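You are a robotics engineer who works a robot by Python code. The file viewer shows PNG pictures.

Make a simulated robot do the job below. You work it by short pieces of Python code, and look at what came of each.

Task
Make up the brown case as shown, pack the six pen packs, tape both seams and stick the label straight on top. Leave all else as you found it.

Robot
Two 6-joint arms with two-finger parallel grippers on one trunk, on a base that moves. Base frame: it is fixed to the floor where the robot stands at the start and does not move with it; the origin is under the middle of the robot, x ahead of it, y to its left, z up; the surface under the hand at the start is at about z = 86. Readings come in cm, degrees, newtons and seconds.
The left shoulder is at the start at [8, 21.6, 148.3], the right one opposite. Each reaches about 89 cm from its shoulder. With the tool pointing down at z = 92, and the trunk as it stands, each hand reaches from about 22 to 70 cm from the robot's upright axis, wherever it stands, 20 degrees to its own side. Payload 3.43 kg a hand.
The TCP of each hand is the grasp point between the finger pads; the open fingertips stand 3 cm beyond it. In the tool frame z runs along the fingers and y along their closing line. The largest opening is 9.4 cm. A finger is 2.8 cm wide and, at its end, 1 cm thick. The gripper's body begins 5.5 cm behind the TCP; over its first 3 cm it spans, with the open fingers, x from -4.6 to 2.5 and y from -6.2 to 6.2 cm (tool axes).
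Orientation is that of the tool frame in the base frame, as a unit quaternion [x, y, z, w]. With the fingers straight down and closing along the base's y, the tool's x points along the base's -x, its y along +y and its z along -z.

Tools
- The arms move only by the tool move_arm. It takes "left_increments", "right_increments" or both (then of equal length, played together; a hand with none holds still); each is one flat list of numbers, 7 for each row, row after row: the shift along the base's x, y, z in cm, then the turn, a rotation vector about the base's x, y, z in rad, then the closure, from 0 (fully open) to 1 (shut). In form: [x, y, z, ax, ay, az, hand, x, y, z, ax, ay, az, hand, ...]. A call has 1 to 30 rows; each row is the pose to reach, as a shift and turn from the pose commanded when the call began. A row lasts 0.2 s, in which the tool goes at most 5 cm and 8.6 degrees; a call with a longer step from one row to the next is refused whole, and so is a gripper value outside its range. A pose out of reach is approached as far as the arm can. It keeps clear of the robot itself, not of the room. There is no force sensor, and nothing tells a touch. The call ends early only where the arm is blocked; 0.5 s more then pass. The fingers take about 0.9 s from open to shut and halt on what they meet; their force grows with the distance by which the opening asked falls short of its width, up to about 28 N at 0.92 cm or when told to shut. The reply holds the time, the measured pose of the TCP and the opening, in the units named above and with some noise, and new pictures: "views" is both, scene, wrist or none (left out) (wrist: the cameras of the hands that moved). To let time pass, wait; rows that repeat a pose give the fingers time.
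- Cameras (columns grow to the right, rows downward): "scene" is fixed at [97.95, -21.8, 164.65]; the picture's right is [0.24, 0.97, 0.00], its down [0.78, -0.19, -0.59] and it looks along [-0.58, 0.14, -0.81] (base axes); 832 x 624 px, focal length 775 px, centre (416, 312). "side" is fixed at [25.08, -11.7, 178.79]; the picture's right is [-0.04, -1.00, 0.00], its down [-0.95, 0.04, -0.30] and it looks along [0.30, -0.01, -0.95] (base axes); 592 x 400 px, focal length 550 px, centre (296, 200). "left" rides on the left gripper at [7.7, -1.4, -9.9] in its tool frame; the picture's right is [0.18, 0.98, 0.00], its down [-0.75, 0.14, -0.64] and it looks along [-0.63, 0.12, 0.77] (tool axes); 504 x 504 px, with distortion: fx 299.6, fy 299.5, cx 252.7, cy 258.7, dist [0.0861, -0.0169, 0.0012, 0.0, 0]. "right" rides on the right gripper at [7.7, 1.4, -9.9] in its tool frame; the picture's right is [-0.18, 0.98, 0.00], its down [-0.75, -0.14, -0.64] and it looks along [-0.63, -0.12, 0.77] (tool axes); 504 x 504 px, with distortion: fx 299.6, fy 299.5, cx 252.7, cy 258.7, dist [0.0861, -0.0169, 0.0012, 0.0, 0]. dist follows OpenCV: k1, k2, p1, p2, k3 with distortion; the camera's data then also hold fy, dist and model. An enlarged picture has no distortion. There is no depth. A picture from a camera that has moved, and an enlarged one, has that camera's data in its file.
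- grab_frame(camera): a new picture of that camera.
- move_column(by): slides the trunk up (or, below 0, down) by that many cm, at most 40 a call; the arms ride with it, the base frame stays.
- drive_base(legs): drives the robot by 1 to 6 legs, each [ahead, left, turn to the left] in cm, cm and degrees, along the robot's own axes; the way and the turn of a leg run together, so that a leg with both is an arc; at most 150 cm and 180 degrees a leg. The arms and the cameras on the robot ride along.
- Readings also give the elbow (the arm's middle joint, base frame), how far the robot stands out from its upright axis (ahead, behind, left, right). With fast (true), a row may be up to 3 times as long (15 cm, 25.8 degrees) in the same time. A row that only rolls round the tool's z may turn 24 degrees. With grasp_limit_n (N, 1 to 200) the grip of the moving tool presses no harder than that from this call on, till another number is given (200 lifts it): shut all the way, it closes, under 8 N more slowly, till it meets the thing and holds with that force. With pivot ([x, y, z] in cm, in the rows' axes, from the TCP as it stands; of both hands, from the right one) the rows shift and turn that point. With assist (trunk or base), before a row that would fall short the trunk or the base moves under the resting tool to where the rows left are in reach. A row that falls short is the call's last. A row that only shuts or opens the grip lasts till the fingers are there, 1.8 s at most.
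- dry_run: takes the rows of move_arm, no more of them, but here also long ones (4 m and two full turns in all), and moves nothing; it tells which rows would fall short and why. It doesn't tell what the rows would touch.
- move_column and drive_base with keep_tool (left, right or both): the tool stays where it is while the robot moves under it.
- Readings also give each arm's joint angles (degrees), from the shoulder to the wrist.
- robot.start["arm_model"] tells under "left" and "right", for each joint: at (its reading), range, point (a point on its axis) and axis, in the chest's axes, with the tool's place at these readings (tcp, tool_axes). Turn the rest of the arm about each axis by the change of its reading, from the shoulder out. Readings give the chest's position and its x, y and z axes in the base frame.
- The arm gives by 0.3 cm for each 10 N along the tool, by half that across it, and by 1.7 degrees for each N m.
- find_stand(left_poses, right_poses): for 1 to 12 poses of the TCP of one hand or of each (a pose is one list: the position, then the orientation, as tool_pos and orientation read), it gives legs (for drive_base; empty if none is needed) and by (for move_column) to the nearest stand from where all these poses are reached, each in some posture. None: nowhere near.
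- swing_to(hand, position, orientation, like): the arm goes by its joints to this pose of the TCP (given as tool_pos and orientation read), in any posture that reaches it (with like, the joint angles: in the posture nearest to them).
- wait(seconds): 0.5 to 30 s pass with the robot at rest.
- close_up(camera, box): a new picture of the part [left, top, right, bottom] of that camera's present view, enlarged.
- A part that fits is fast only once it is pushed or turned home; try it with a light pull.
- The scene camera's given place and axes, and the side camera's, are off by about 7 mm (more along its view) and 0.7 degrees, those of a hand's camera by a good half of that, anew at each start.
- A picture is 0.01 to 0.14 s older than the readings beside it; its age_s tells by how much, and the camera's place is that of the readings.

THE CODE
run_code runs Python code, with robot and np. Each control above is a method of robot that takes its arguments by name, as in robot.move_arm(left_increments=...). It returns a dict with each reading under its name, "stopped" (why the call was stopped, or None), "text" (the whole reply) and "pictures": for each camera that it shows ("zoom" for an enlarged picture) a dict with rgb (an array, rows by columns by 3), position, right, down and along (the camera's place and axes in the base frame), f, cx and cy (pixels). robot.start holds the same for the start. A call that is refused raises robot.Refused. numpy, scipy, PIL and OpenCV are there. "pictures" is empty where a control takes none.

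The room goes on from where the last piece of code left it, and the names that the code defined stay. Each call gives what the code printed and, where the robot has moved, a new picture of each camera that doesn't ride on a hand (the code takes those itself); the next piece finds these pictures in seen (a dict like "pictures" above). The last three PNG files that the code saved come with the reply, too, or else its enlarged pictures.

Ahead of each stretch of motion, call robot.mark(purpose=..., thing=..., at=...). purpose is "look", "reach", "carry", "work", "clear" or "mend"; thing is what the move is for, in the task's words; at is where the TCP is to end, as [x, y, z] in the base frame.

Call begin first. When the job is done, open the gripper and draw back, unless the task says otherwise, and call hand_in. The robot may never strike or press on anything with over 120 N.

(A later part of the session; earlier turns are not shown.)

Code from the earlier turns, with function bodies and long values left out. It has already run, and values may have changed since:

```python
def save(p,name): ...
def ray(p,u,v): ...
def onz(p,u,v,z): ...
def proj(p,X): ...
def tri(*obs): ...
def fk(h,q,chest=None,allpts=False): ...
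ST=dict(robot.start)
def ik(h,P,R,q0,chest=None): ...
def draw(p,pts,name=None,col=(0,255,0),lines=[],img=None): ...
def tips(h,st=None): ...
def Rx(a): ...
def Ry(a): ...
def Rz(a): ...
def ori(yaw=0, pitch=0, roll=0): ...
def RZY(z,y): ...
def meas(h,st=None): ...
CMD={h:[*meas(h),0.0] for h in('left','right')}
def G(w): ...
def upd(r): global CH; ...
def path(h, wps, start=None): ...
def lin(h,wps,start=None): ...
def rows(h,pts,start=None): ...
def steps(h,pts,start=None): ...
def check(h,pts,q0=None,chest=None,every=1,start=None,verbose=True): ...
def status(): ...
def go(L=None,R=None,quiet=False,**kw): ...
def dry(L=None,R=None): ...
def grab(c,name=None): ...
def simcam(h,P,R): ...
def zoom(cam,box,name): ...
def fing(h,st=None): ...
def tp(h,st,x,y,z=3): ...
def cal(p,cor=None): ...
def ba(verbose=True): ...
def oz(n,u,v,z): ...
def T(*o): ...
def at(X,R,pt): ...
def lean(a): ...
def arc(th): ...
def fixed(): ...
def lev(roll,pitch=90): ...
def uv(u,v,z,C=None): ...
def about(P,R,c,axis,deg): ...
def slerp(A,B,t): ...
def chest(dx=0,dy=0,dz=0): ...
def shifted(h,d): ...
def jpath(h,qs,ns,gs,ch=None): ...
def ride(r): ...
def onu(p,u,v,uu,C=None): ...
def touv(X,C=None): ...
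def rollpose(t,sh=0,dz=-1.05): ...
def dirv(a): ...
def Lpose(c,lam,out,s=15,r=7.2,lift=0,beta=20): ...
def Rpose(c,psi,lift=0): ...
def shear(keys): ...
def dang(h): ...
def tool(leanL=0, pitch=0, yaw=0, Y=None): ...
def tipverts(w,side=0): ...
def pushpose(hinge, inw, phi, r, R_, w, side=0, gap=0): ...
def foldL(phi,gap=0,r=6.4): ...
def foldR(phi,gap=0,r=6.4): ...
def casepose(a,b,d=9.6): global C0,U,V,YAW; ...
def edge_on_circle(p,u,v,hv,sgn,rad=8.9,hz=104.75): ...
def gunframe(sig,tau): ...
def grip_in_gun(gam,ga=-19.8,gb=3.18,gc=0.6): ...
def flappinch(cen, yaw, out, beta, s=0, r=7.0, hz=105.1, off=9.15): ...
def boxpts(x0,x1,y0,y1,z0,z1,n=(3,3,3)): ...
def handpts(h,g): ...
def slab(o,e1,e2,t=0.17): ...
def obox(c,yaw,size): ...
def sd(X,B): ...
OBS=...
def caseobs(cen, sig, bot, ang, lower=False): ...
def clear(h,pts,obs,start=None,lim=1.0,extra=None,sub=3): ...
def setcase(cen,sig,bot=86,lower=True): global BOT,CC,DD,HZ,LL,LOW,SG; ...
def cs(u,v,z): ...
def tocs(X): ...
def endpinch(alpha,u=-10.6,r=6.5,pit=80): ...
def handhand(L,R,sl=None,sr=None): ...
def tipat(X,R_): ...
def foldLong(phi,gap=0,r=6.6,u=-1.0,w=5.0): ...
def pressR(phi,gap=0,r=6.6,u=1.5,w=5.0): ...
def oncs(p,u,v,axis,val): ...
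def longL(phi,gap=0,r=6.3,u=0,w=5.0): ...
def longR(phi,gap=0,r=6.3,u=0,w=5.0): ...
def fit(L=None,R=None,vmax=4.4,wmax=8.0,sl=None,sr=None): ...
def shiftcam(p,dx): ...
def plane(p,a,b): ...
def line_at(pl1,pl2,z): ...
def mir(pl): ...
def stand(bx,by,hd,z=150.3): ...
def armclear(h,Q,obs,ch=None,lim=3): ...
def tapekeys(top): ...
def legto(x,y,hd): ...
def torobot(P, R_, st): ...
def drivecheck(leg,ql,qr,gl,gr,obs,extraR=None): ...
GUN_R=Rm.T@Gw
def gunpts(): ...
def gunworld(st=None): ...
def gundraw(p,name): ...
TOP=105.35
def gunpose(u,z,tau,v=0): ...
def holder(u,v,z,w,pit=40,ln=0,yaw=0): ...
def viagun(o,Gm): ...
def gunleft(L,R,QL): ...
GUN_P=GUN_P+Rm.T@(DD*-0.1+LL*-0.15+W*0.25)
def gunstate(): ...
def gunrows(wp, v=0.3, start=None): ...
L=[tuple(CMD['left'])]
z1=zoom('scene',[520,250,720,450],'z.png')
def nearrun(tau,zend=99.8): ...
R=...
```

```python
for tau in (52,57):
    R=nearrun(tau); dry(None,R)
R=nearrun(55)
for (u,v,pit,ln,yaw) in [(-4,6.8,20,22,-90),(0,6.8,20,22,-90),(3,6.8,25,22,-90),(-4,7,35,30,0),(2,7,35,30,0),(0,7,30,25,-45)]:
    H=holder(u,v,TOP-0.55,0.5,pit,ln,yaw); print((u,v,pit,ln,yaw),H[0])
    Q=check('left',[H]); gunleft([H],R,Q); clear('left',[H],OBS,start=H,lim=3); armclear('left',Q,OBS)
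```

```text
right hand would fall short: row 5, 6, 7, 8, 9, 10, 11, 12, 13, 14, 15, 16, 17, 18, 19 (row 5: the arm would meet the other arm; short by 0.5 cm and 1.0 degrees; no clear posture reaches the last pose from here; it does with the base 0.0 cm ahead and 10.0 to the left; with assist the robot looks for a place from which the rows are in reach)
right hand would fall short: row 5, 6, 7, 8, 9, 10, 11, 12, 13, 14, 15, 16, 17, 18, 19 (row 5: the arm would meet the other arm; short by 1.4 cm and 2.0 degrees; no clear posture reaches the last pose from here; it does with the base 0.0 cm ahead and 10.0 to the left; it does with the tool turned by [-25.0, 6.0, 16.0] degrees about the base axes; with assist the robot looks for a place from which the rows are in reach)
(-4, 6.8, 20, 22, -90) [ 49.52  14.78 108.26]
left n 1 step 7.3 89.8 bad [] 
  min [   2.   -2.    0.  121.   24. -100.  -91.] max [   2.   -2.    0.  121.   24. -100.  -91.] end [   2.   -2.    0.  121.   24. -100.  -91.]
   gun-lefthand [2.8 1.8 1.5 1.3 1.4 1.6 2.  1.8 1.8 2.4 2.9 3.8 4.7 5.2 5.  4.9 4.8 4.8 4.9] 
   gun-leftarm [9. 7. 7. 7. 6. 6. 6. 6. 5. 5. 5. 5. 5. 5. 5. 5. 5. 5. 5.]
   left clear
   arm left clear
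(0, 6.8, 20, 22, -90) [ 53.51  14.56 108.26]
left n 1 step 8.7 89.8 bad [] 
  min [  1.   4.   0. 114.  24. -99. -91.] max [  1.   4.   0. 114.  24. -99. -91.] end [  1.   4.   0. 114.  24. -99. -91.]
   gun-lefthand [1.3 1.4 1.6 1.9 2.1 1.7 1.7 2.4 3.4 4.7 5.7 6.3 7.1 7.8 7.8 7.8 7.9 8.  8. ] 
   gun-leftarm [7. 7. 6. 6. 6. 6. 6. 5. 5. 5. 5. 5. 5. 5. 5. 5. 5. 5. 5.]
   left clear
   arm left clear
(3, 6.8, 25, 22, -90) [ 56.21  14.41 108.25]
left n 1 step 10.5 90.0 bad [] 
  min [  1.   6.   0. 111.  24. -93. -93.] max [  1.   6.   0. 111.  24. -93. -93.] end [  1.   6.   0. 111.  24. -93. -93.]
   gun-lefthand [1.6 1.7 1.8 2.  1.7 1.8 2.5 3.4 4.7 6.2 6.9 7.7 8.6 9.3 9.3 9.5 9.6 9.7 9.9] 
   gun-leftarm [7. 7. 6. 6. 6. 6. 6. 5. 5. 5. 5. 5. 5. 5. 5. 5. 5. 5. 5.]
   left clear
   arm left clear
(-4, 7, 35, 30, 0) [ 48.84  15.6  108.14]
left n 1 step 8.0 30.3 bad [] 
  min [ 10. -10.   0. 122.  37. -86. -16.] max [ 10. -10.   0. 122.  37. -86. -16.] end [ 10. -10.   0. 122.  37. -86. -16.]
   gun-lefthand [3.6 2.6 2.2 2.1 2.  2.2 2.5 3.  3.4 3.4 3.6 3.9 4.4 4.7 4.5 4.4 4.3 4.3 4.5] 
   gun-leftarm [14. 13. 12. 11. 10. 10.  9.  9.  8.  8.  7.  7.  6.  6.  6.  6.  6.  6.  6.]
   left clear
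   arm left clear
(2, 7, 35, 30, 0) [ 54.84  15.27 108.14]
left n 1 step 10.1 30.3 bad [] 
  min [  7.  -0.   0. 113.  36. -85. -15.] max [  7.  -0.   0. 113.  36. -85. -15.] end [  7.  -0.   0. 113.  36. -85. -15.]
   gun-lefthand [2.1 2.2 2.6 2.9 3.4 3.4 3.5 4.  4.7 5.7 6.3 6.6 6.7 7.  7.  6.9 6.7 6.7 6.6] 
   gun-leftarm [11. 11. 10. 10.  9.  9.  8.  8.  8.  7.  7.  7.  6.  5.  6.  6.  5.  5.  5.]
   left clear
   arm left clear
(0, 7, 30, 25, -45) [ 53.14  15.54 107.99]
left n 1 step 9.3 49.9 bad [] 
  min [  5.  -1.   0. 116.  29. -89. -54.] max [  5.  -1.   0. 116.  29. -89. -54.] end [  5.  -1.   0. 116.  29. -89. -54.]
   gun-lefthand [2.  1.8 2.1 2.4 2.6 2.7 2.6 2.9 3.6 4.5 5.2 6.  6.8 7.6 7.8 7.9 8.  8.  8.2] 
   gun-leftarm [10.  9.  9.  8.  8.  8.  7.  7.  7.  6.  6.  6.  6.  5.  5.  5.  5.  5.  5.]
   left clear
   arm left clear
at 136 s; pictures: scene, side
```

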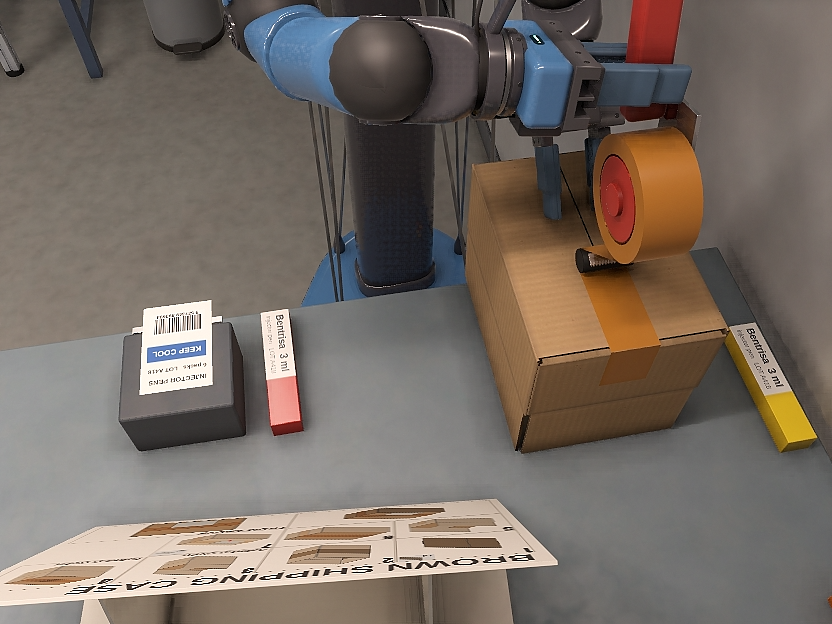

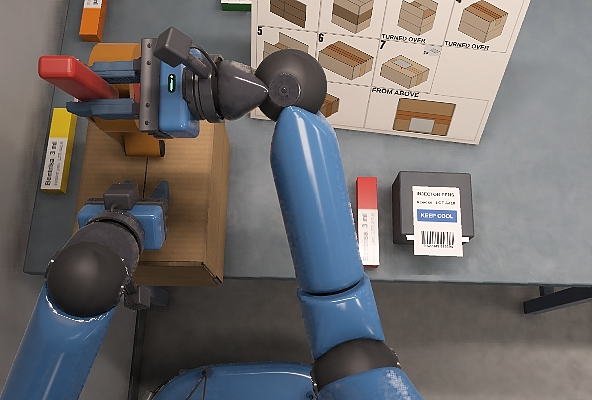

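```python
L=path('left',[(*holder(-4.3,1.0,TOP+1.2,3.0,39,5),2),(*holder(-3,6.5,TOP+1.3,0.4,35,30),4),(*holder(-2.5,7.0,TOP-0.55,0.3,35,33),3)])
QL=check('left',L); R0=[gunpose(3.0,106.5,13,0.3)]
gunleft(L,R0,QL)
for tau in (52,57):
    R=nearrun(tau); Rr=R0*len(L)+R; dry(L+[L[-1]]*len(R),Rr)
    gunleft([L[-1]],R,[QL[-1]])
```

```text
left n 9 step 2.7 6.3 bad [] 
  min [-28. -12.   0. 118. -13. -88. -18.] max [ 11.  -6.   0. 130.  40. -79.  21.] end [ 11.  -6.   0. 118.  40. -87. -18.]
   gun-lefthand [4.  4.2 3.9 3.6 3.9 4.3 4.1 3.9 3.7] 
   gun-leftarm [11. 11. 11. 12. 13. 15. 15. 15. 16.]
every row is in reach
   gun-lefthand [2.8 2.4 2.3 2.3 2.4 2.7 3.2 4.  4.  4.2 4.5 5.  5.4 5.8 5.7 5.5 5.4 5.4 5.5] 
   gun-leftarm [14. 13. 12. 12. 11. 11. 10.  9.  9.  9.  8.  8.  7.  7.  6.  6.  6.  7.  7.]
every row is in reach
   gun-lefthand [2.8 2.4 2.3 2.3 2.4 2.7 3.3 4.  4.  4.4 4.8 5.4 5.9 6.4 6.2 6.1 6.1 6.2 6.2] 
   gun-leftarm [14. 13. 12. 11. 11. 10. 10.  9.  9.  8.  7.  7.  6.  6.  6.  6.  6.  6.  6.]
at 136 s; pictures: scene, side
```

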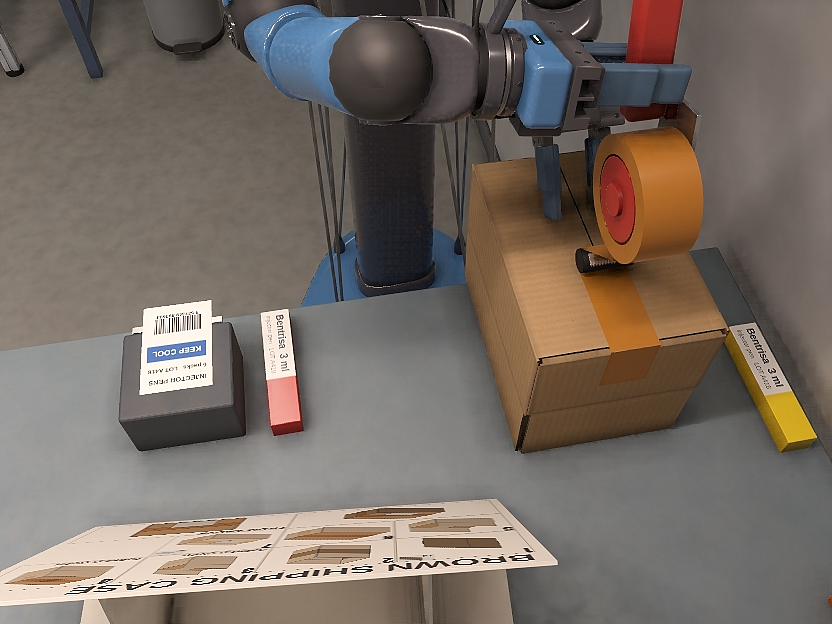

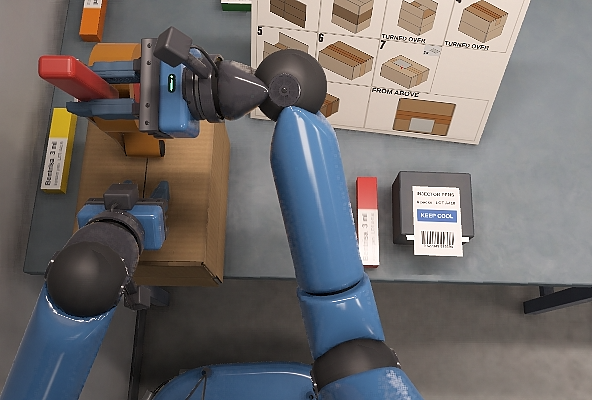

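```python
L=path('left',[(*holder(-4.1,0.3,TOP+1.3,3.6,40,3),2),(*holder(-3,6.6,TOP+1.3,0.4,35,31),4),(*holder(-2.5,7.0,TOP-0.5,0.3,35,33),3)])
robot.mark(purpose='work',thing='brown case, held down beside the seam',at=list(map(float,L[-1][0])))
go(L,[gunpose(2.8,106.5,13,0.3)]); gunstate()
z1=zoom('scene',[470,130,740,332],'z.png')
```

```text
left [ 50.5   15.58 108.52] err [ 0.1  -0.19  0.39] ang 0.5 w 0.35 q [ 11.  -6.   0. 119.  40. -87. -18.]
right [ 54.27   7.18 126.66] err [-0.2  -0.23  0.13] ang 0.7 w 2.61 q [-12.  15.   0. 106.  74. -80. 110.]
t 138.1 chest [3.34, -0.1, 150.21]
roller [  2.83   0.14 106.65] cmd [  2.8   0.3 106.5] defl [ 0.03 -0.16  0.15] dang [ 0.19 -0.64 -0.09] w 2.61
at 138 s; pictures: scene, side, z.png
```

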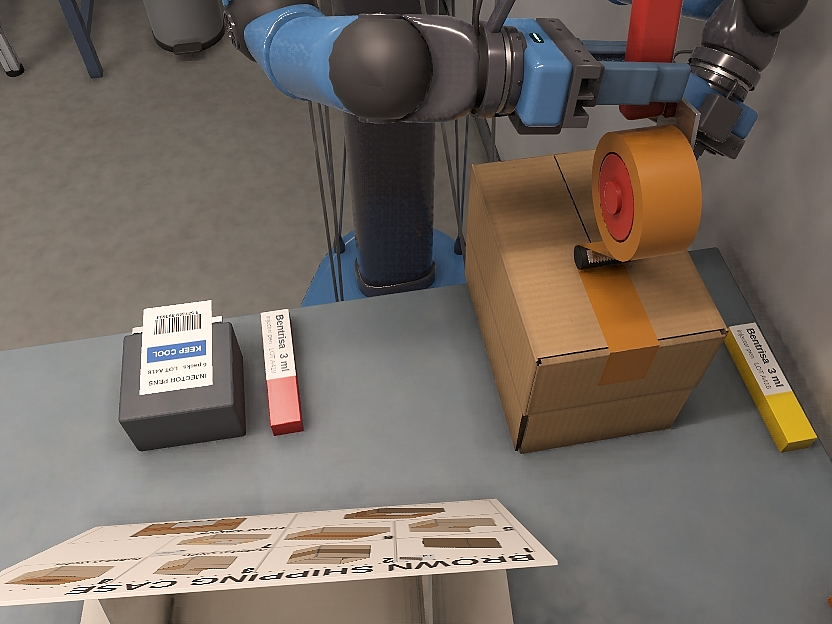

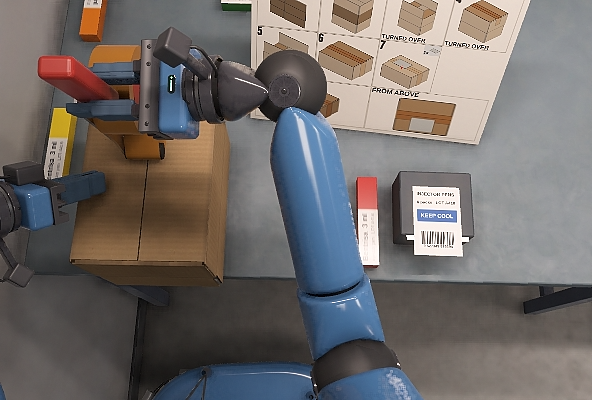

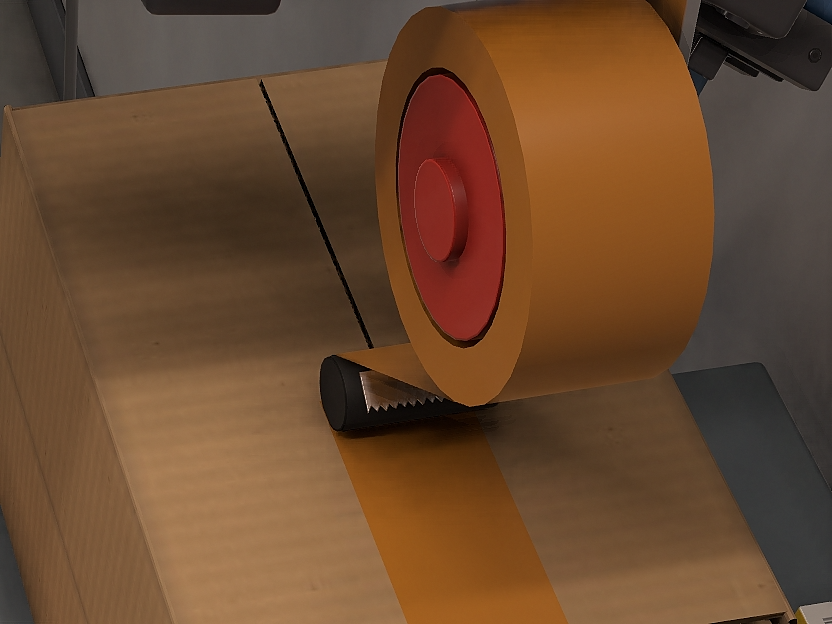

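```python
z2=zoom('side',[60,215,240,300],'z2.png')
```

```text
at 138 s; pictures: z2.png
```

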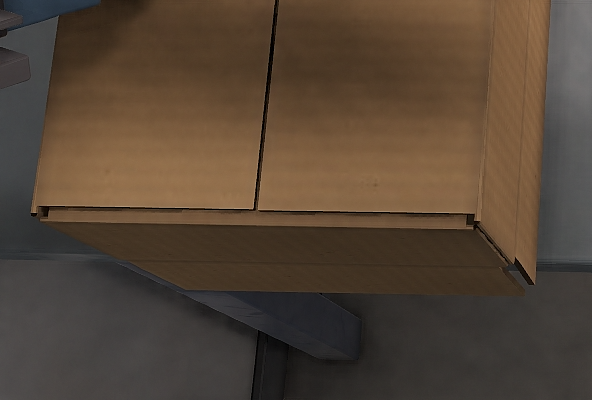

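```python
print('seam end',oncs(z2,256,208,2,105.35),T((z2,256,208),(z1,261,81)),'wall top',oncs(z2,256,225,2,104.9),'crease',oncs(z2,300,266,2,95.2),'foot',oncs(z2,350,294,2,86))
R=gunrows([(2.8,106.5,13,0),(1.2,106.4,16,1),(-11.3,106.1,42,9),(-12.8,106.05,46,1),(-13.55,106.15,49,1),(-14.0,106.0,52,1),(-14.1,105.45,54,1),(-14.0,104.7,55,1),(-13.95,100.0,55,5)])
check('right',R); dry(None,R)
```

```text
seam end [-12.56  -0.12 105.35] (array([ 40.69,   8.48, 105.04]), [0.03, 0.03]) wall top [-13.19  -0.06 104.9 ] crease [-13.26   0.54  95.2 ] foot [-13.14   0.27  86.  ]
right n 20 step 2.8 4.0 bad [] 
  min [-47. -35.   0. 111.  63. -79.  45.] max [-13.  11.   0. 139.  79. -34. 109.] end [-47. -34.   0. 126.  79. -34.  45.]
every row is in reach
at 138 s; pictures: scene, side
```

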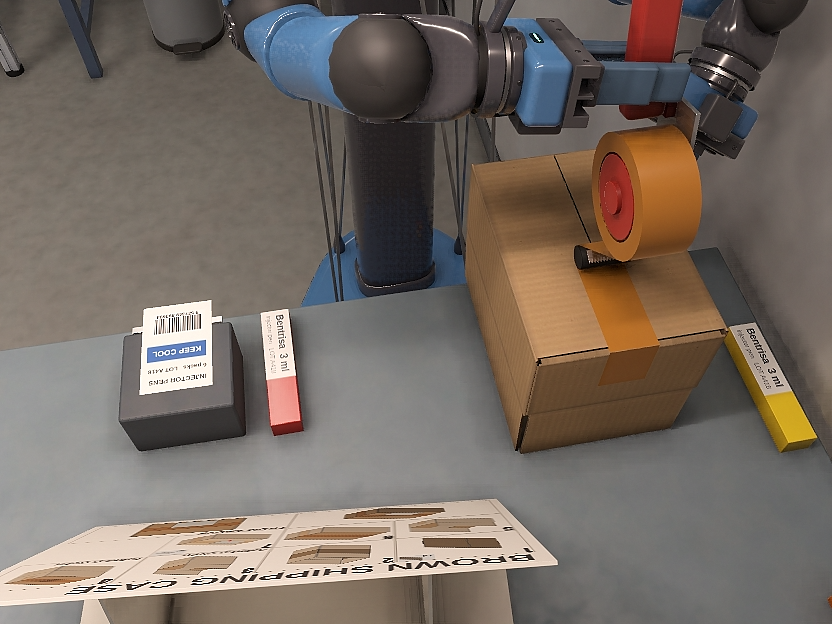

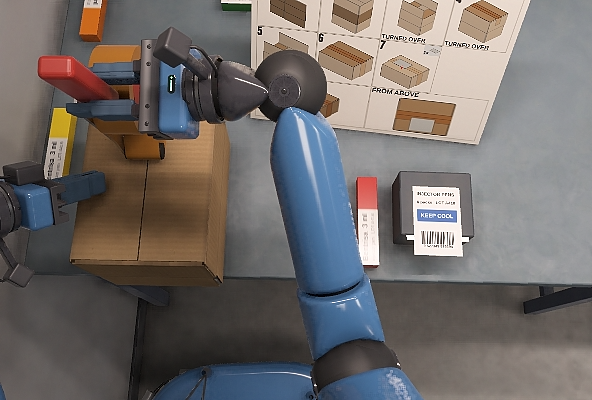

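```python
R=gunrows([(2.8,106.5,13,0),(1.2,106.4,16,1),(-11.2,106.1,42,9),(-12.6,106.05,46,1),(-13.35,106.1,49,1),(-13.85,105.9,52,1),(-13.95,105.35,54,1),(-13.85,104.6,55,1),(-13.8,99.9,55,5)],v=0.15)
robot.mark(purpose='work',thing='tape on the bottom seam',at=list(map(float,R[-1][0])))
go(None,R); gunstate()
z1=zoom('scene',[470,100,740,400],'z.png'); z2=zoom('side',[60,215,240,340],'z2.png')
```

```text
left [ 50.62  15.66 108.63] err [ 0.22 -0.11  0.5 ] ang 1.3 w 0.44 q [ 10.  -6.   0. 119.  40. -86. -18.]
right [ 24.22   8.61 114.36] err [-0.66 -0.28  0.57] ang 2.7 w 3.42 q [-47. -36.   0. 127.  81. -34.  41.]
t 142.6 chest [3.15, -0.03, 150.31]
roller [-13.83  -0.03 101.15] cmd [-13.8    0.15  99.9 ] defl [-0.03 -0.18  1.25] dang [ 0.3  -2.66  0.11] w 3.42
at 143 s; pictures: scene, side, z.png, z2.png
```

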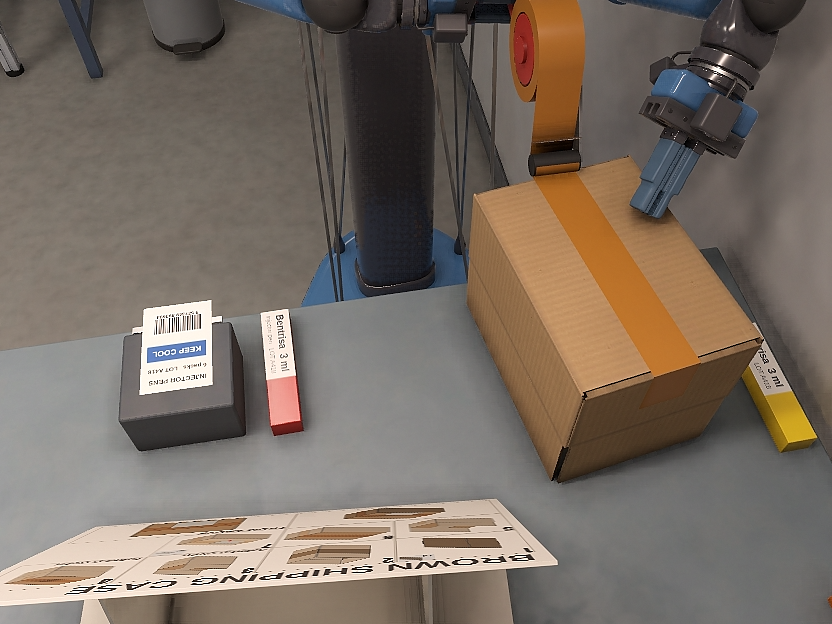

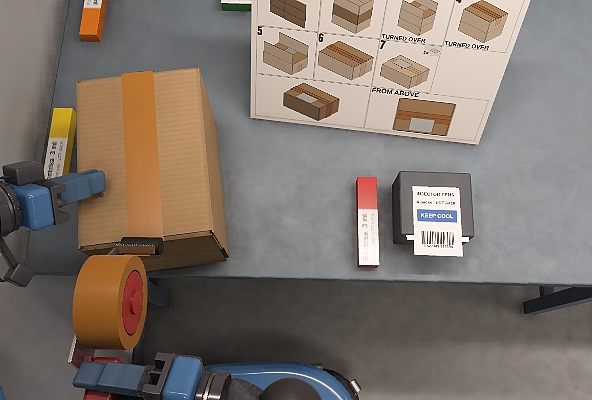

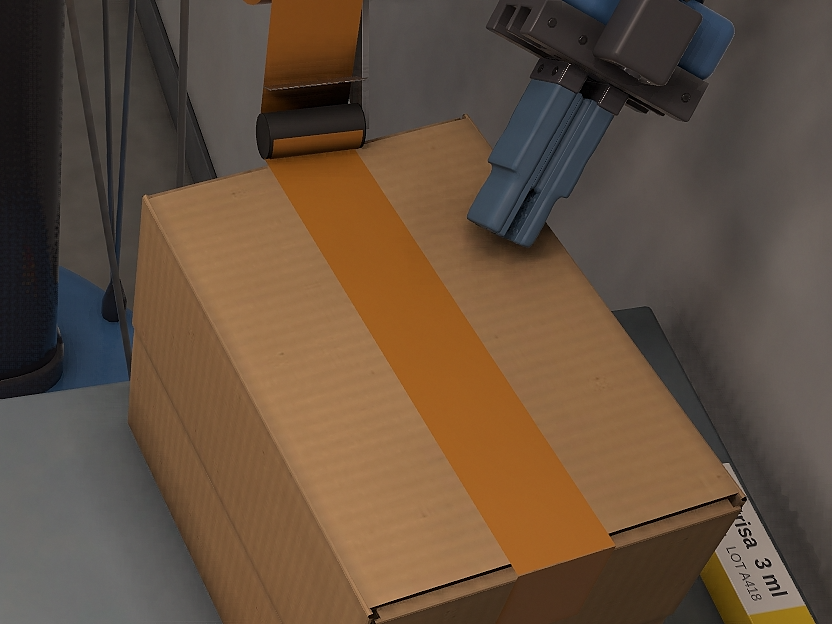

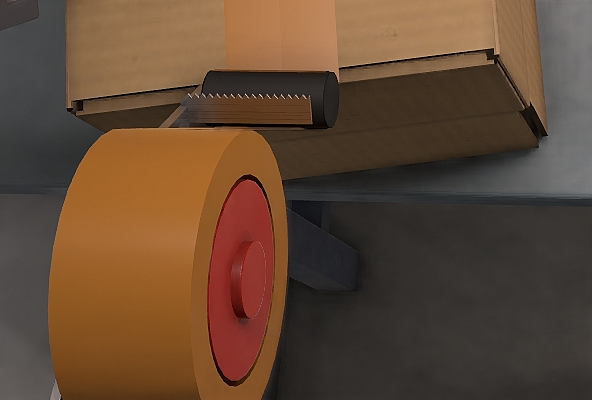

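```python
za=zoom('side',[60,50,250,280],'a.png'); zb=zoom('scene',[440,0,800,270],'b.png'); grab('right','c.png')
```

```text
at 143 s; pictures: a.png, b.png, c.png
```

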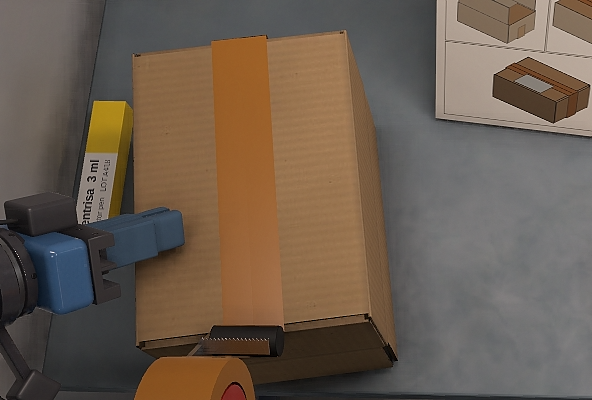

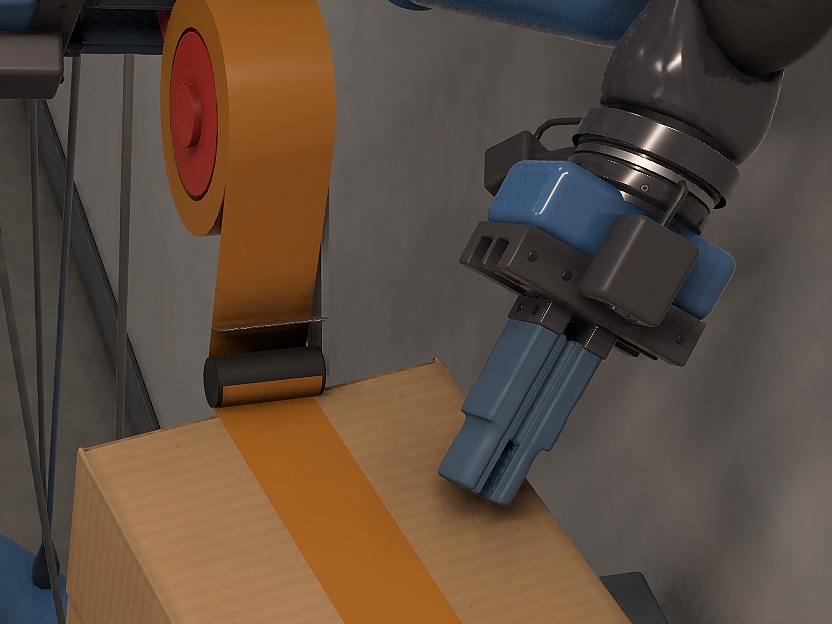

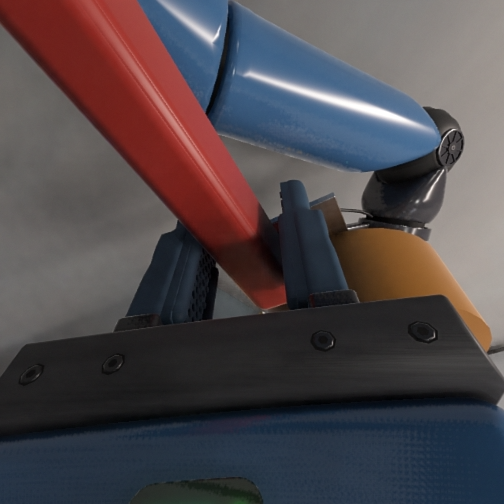

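```python
S,D=fixed()
cor={'FL':T((za,134,55),(z1,744,497)),'FR':T((za,346,31),(z1,368,613)),'NR':T((za,371,315),(zb,79,448)),'NL':T((za,136,342),(zb,437,357))}
for k,v in cor.items():print(k,v)
P={k:v[0] for k,v in cor.items()}
d=(P['FL']+P['FR']-P['NL']-P['NR'])/2;e=(P['FL']+P['NL']-P['FR']-P['NR'])/2
print(np.mean(list(P.values()),0),np.degrees(np.arctan2(d[1],d[0])),np.degrees(np.arctan2(e[1],e[0]))-90,np.linalg.norm(d),np.linalg.norm(e))
ro=T((zb,211,382),(z2,331,100)); hub=T((zb,184,114),(z2,254,279)); print('roller end',ro,'hub',hub)
print('bottom',oz(S,559,482,86),oz(S,699,436,86),oz(z2,538,146,86))
o,Gm=gunworld(); print(o,meas('right')[0]); v=hub[0]-ro[0]; print(v, Gm.T@v, np.degrees(np.arctan2(*(Gm.T@v)[[1,0]]*[1,-1])))
```

```text
FL (array([ 68.34,  18.74, 105.21]), [0.0, 0.0])
FR (array([ 69.88,   0.42, 105.26]), [0.02, 0.02])
NR (array([ 44.23,  -1.81, 105.19]), [0.07, 0.07])
NL (array([ 42.77,  16.45, 105.43]), [0.13, 0.13])
[ 56.3    8.45 105.27] 5.050053304682118 4.6817254973997535 25.707526600585723 18.354052152483355
roller end (array([ 42.24,   5.16, 105.87]), [0.07, 0.07]) hub (array([ 33.7 ,   5.69, 114.44]), [0.08, 0.08])
bottom [70.02  1.31 86.  ] [68.62 18.46 86.  ] [43.98 -1.15 86.  ]
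[ 39.37   8.58 101.15] [ 24.22   8.61 114.36]
[-8.55  0.53  8.56] [-11.82   2.65  -0.14] 12.637414144223266
at 143 s; pictures: none, as the robot has not moved
```

```python
setcase(np.array([56.3,8.45]),4.9); print(CC,SG,tocs(ro[0]+2.5*dirv(-3.15+90)))
rc=cs(-14.0,0.3,105.92); R=[]
for t in np.arange(1,8)/7:
    sg=-3.15+8.05*t; tp=73.8+(62-73.8)*t; to=55+7*min(1,t*1.6)
    Pp=viagun(rc,gunframe(sg,tp))[0]; Rr=viagun(rc,gunframe(sg,to))[1]; R.append((Pp,Rr,1.0))
print(CMD['right'][0],R[0][0],R[-1][0]); check('right',R)
L=[(CMD['left'][0]-[0,0,0.2],CMD['left'][1],CMD['left'][2])]
R2=gunrows([(-14.0,105.92,62,0),(-14.7,105.3,62,2),(-14.6,104.2,62,1),(-14.0,103.8,62,1),(-14.0,99.8,60,4),(-14.3,99.8,34,6)],v=0.2)
check('right',R+R2); dry(L,R+R2)
```

```text
[56.3   8.45  0.  ] 4.9 [-13.93   0.4  105.87]
[ 24.88   8.89 113.79] [ 24.36   7.51 114.93] [ 26.35   5.51 117.94]
right n 7 step 1.9 2.0 bad [] 
  min [-42. -36.   0. 129.  80. -64.  38.] max [-25. -32.   0. 132.  81. -40.  42.] end [-25. -32.   0. 132.  81. -64.  40.]
right n 21 step 1.9 4.3 bad [] 
  min [-42. -36.   0. 121.  78. -75.  32.] max [-18. -19.   0. 132.  85. -40.  75.] end [-18. -19.   0. 125.  78. -75.  75.]
every row is in reach
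at 143 s; pictures: scene, side
```

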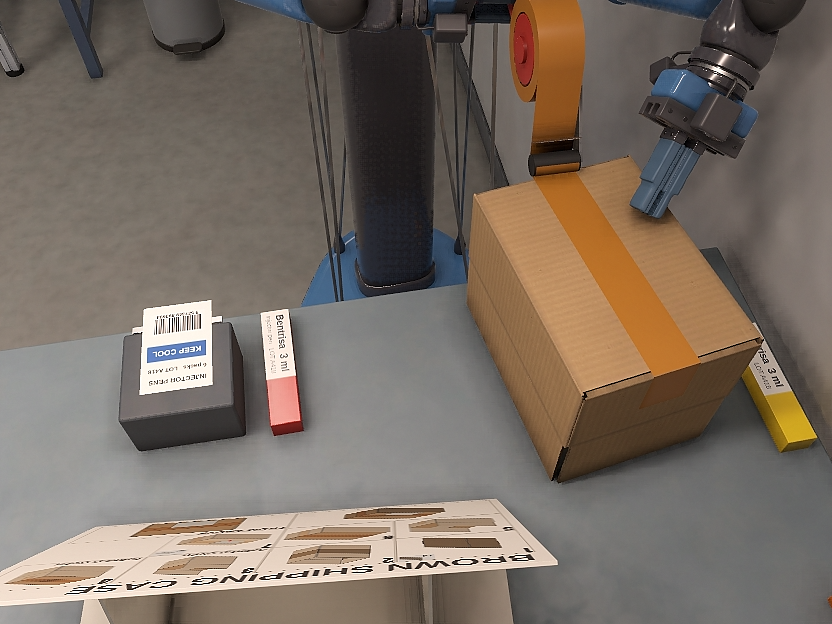

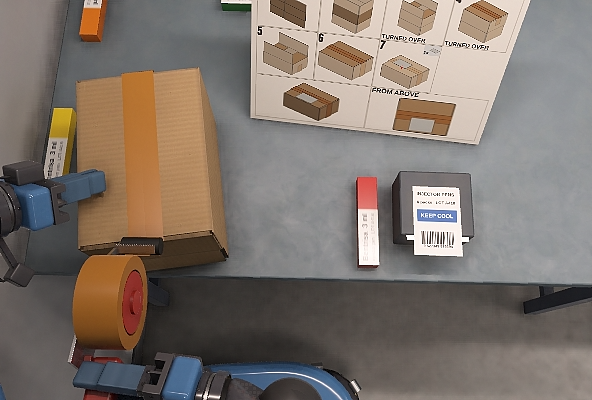

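```python
robot.mark(purpose='mend',thing='tape gun, levered round in the grip',at=list(map(float,R[-1][0])))
go(L,R); gunstate()
z1=zoom('scene',[470,0,710,240],'z.png'); z2=zoom('side',[60,215,240,340],'z2.png'); gundraw(z1,'z.png'); gundraw(z2,'z2.png')
```

```text
left [ 50.62  15.62 108.55] err [ 0.22 -0.15  0.62] ang 0.9 w 0.34 q [ 11.  -7.   0. 119.  41. -87. -18.]
right [ 26.39   5.25 117.66] err [ 0.04 -0.26 -0.28] ang 0.3 w 2.75 q [-25. -33.   0. 132.  81. -64.  39.]
t 145.0 chest [3.48, 0.04, 150.29]
roller [-13.94   0.   105.69] cmd [-14.     0.3  105.92] defl [ 0.06 -0.3  -0.23] dang [ 0.07 -0.19 -0.17] w 2.75
at 145 s; pictures: scene, side, z.png, z2.png
```

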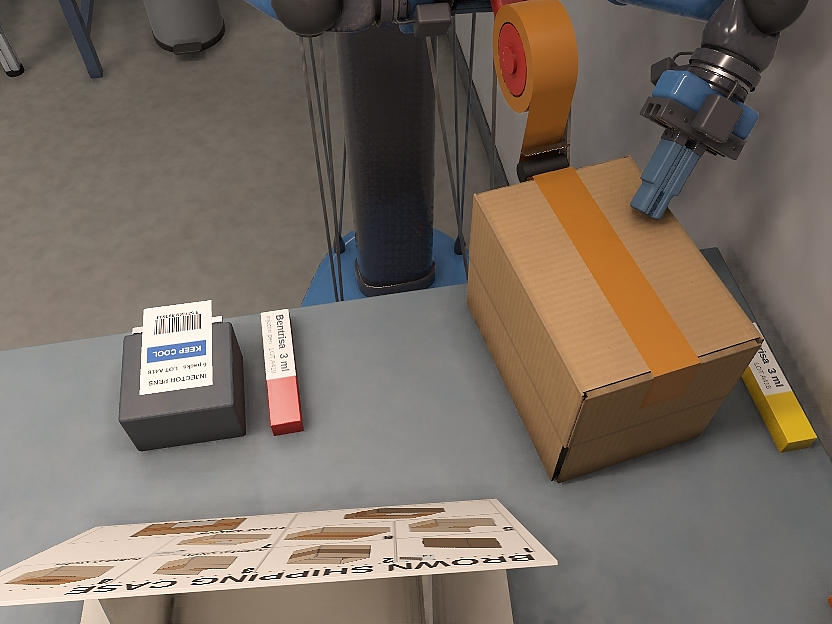

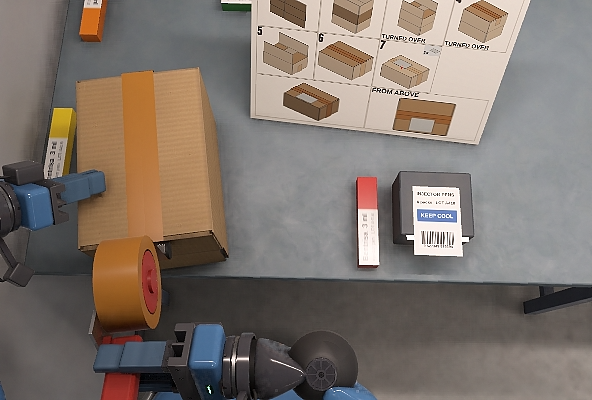

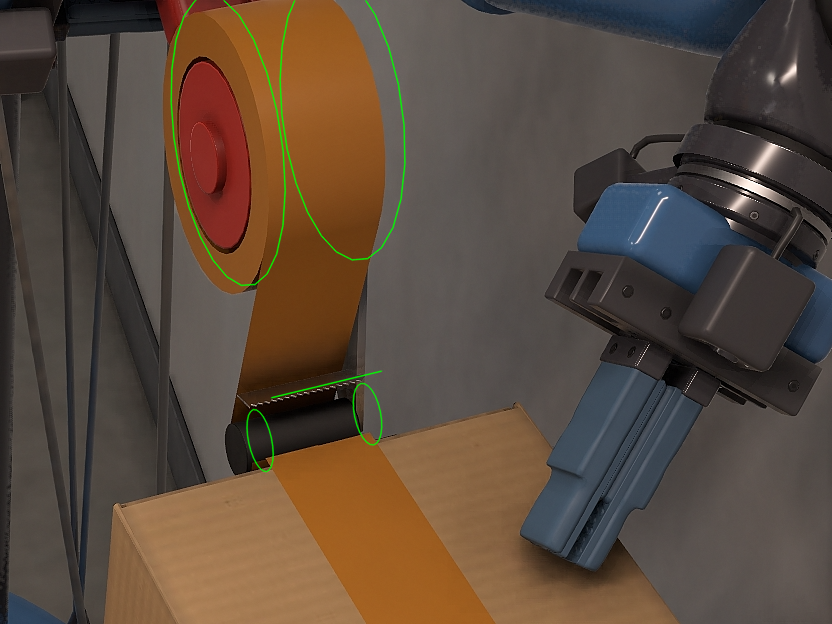

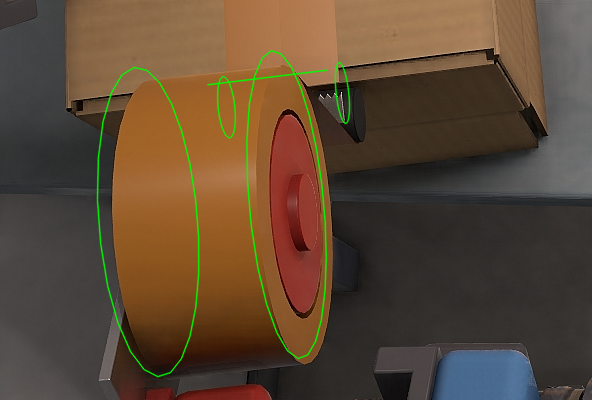

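```python
za=zoom('scene',[490,10,610,200],'a.png'); zb=zoom('side',[80,225,190,340],'b.png'); grab('right','c.png')
```

```text
at 145 s; pictures: a.png, b.png, c.png
```

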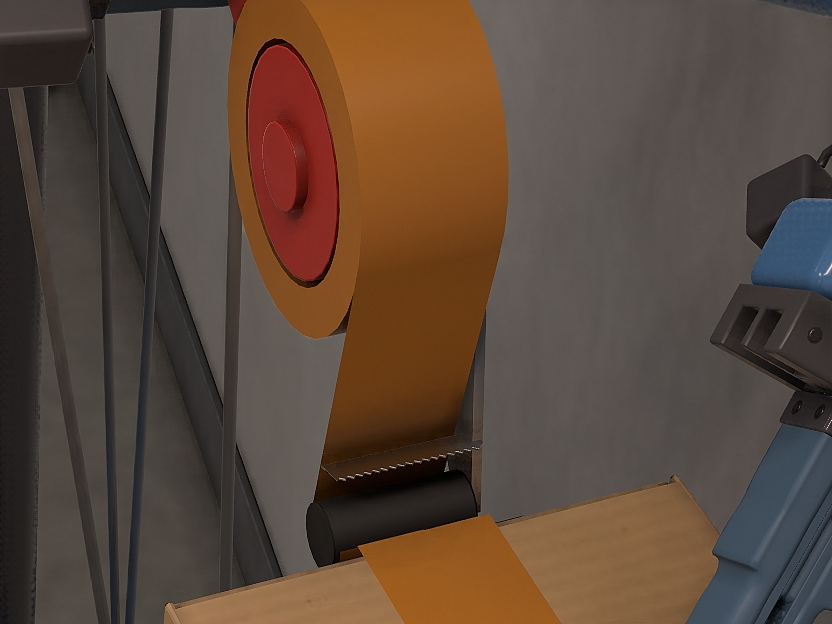

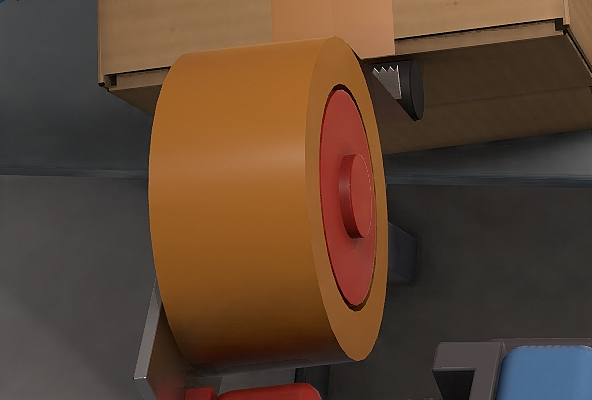

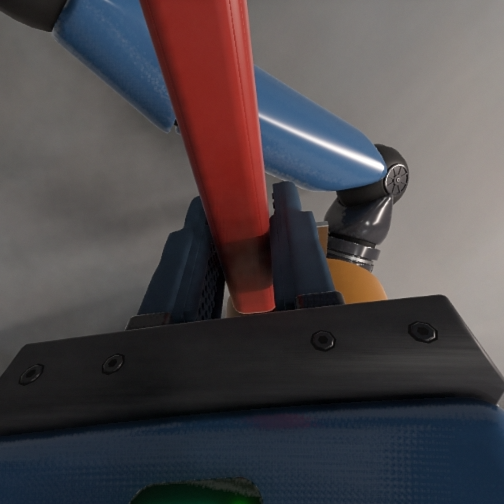

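```python
ro=T((za,318,533),(zb,417,90)); hub=T((za,278,167),(zb,363,196)); bl=T((za,340,481),(zb,398,65))
print(ro,hub,bl); o,Gm=gunworld()
for n,x in(('roller',ro),('hub',hub),('blade',bl)): print(n,'in model gun frame',Gm.T@(x[0]-o),'case',tocs(x[0]))
# axis from straight lines along c : blade teeth line in scene, roll's rim tangent in side
def plane(p,a,b):
    o1,d1=ray(cal(p),*a);o2,d2=ray(cal(p),*b);n=np.cross(d1,d2);return n/np.linalg.norm(n)
n1=plane(za,(340,481),(480,445)); n2=plane(zb,(181,54),(334,36)); n3=plane(zb,(190,365),(355,361))
c=np.linalg.svd(np.array([n1,n2,n3]))[2][-1]; c*=np.sign(c@Gm[:,2]); print('c',c,Gm.T@c, np.array([n1,n2,n3])@c)
```

```text
(array([ 41.82,   4.2 , 104.66]), [0.09, 0.09]) (array([ 35.94,   3.63, 114.97]), [0.08, 0.08]) (array([ 42.24,   4.43, 107.3 ]), [0.02, 0.02])
roller in model gun frame [-0.26 -1.3   3.  ] case [-14.79  -3.   104.66]
hub in model gun frame [-10.3    5.06   3.07] case [-20.7   -3.06 114.97]
blade in model gun frame [-1.11  1.23  2.8 ] case [-14.35  -2.8  107.3 ]
c [ 0.04 -1.   -0.05] [-0.02 -0.06  1.  ] [-0.01  0.05 -0.06]
at 145 s; pictures: none, as the robot has not moved
```

```python
GUN_P0,GUN_R0=GUN_P.copy(),GUN_R.copy()
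P_,R_=meas('right'); Gm=gunframe(SG,59.4); GUN_R=R_.T@Gm; GUN_P=R_.T@(cs(-14.79,-0.3,104.66)-P_); print(GUN_P,GUN_R)
gunstate()
R=gunrows([(-14.8,104.9,59.4,0),(-14.2,104.4,59,2),(-13.85,103.6,58,1),(-13.8,99.9,56,5)],v=0.25)
check('right',R)
robot.mark(purpose='work',thing='tape down the near wall',at=list(map(float,R[-1][0])))
go(None,R); gunstate()
z1=zoom('scene',[470,0,710,240],'z.png'); z2=zoom('side',[60,215,240,340],'z2.png'); gundraw(z2,'a.png')
```

```text
[-19.33  -4.4    3.14] [[-0.99 -0.05 -0.14]
 [-0.05  1.    0.  ]
 [ 0.14  0.01 -0.99]]
roller [-14.79  -0.3  104.66] cmd [-14.86  -0.   104.89] defl [ 0.07 -0.3  -0.23] dang [ 0.07 -0.19 -0.17] w 2.75
right n 8 step 0.8 1.0 bad [] 
  min [-26. -32.   0. 123.  81. -64.  37.] max [-24. -30.   0. 131.  84. -63.  41.] end [-24. -30.   0. 123.  84. -64.  37.]
left [ 50.6   15.62 108.56] err [ 0.2  -0.15  0.63] ang 0.9 w 0.36 q [ 11.  -7.   0. 119.  41. -87. -18.]
right [ 27.96   5.86 113.61] err [-0.16 -0.09 -0.17] ang 1.3 w 2.79 q [-24. -30.   0. 123.  84. -64.  38.]
t 147.1 chest [3.51, -0.11, 150.31]
roller [-14.28   0.24  99.41] cmd [-13.8    0.25  99.9 ] defl [-0.48 -0.01 -0.49] dang [-0.02  1.27  0.2 ] w 2.79
at 147 s; pictures: scene, side, z.png, z2.png, a.png
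```

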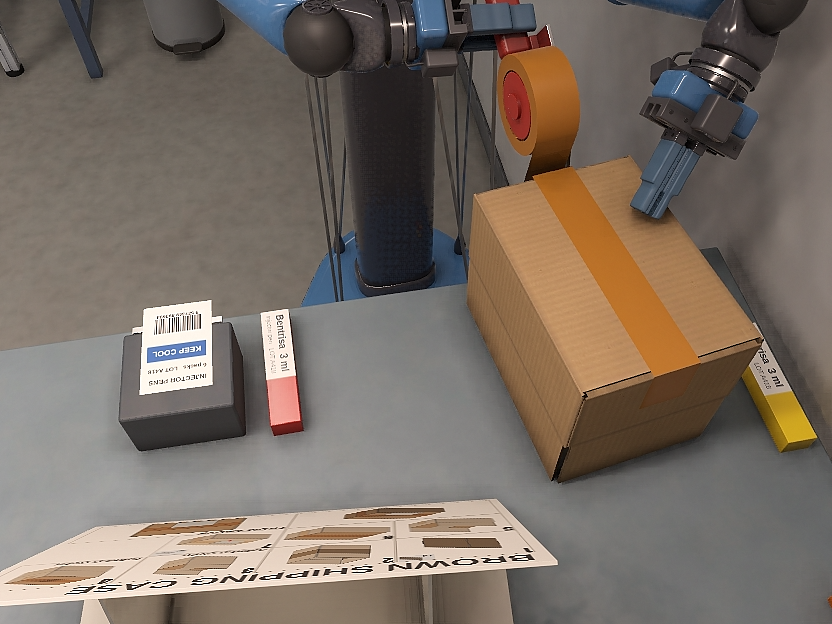

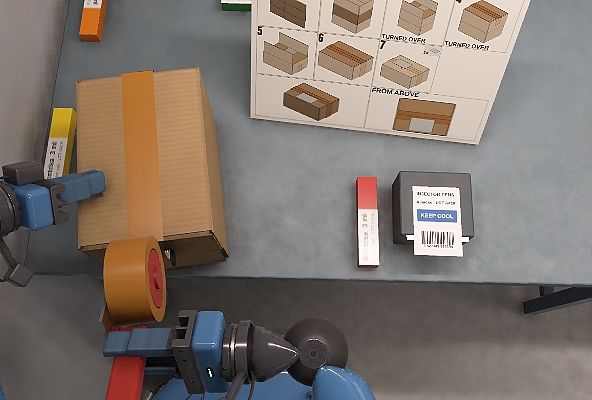

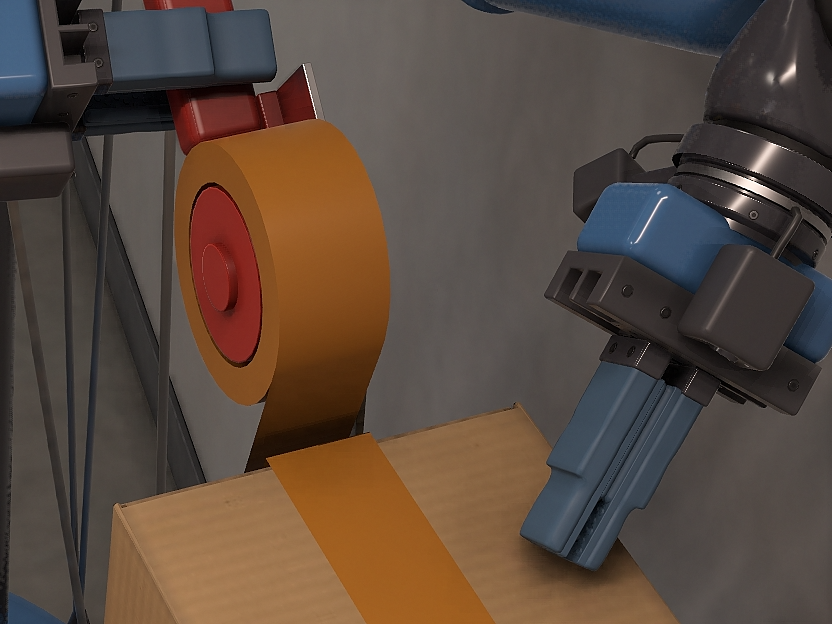

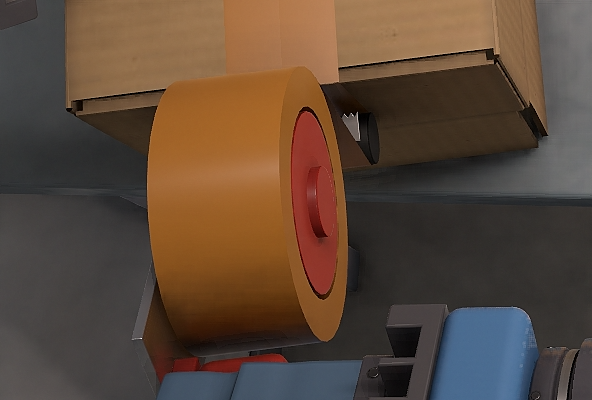

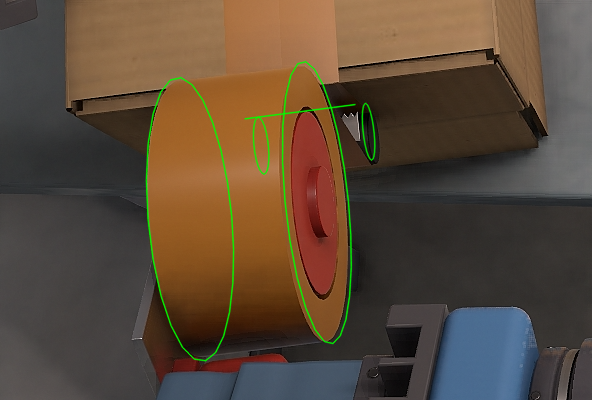

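```python
zoom('side',[150,230,200,280],'a.png')
R=gunrows([(-13.8,99.9,56,0),(-13.75,99.85,42,3),(-14.15,99.8,31,3)],v=0.25)
check('right',R); gunleft([tuple(CMD['left'])],R,[np.array(ST['left_joint angles'])])
robot.mark(purpose='work',thing='tape, cut with the blade',at=list(map(float,R[-1][0])))
go(None,R); gunstate()
z1=zoom('scene',[470,0,710,240],'z.png'); z2=zoom('side',[100,200,220,300],'z2.png')
```

```text
right n 6 step 1.6 4.7 bad [] 
  min [-23. -28.   0. 124.  77. -75.  45.] max [-18. -16.   0. 125.  82. -66.  77.] end [-18. -16.   0. 124.  77. -75.  77.]
   gun-lefthand [5.2 5.  5.  4.8 4.7 4.6] 
   gun-leftarm [11. 11. 11. 11. 11. 11.]
left [ 50.58  15.67 108.58] err [ 0.18 -0.1   0.65] ang 1.2 w 0.39 q [ 11.  -7.   0. 119.  40. -86. -18.]
right [ 34.56   6.27 118.68] err [-0.41 -0.27  0.18] ang 1.5 w 2.85 q [-18. -16.   0. 125.  78. -76.  78.]
t 148.7 chest [3.4, -0.06, 150.29]
roller [-15.05   0.12  99.8 ] cmd [-14.15   0.25  99.8 ] defl [-0.9  -0.13  0.  ] dang [0.04 1.41 0.42] w 2.85
at 149 s; pictures: scene, side, a.png, z.png, z2.png
```

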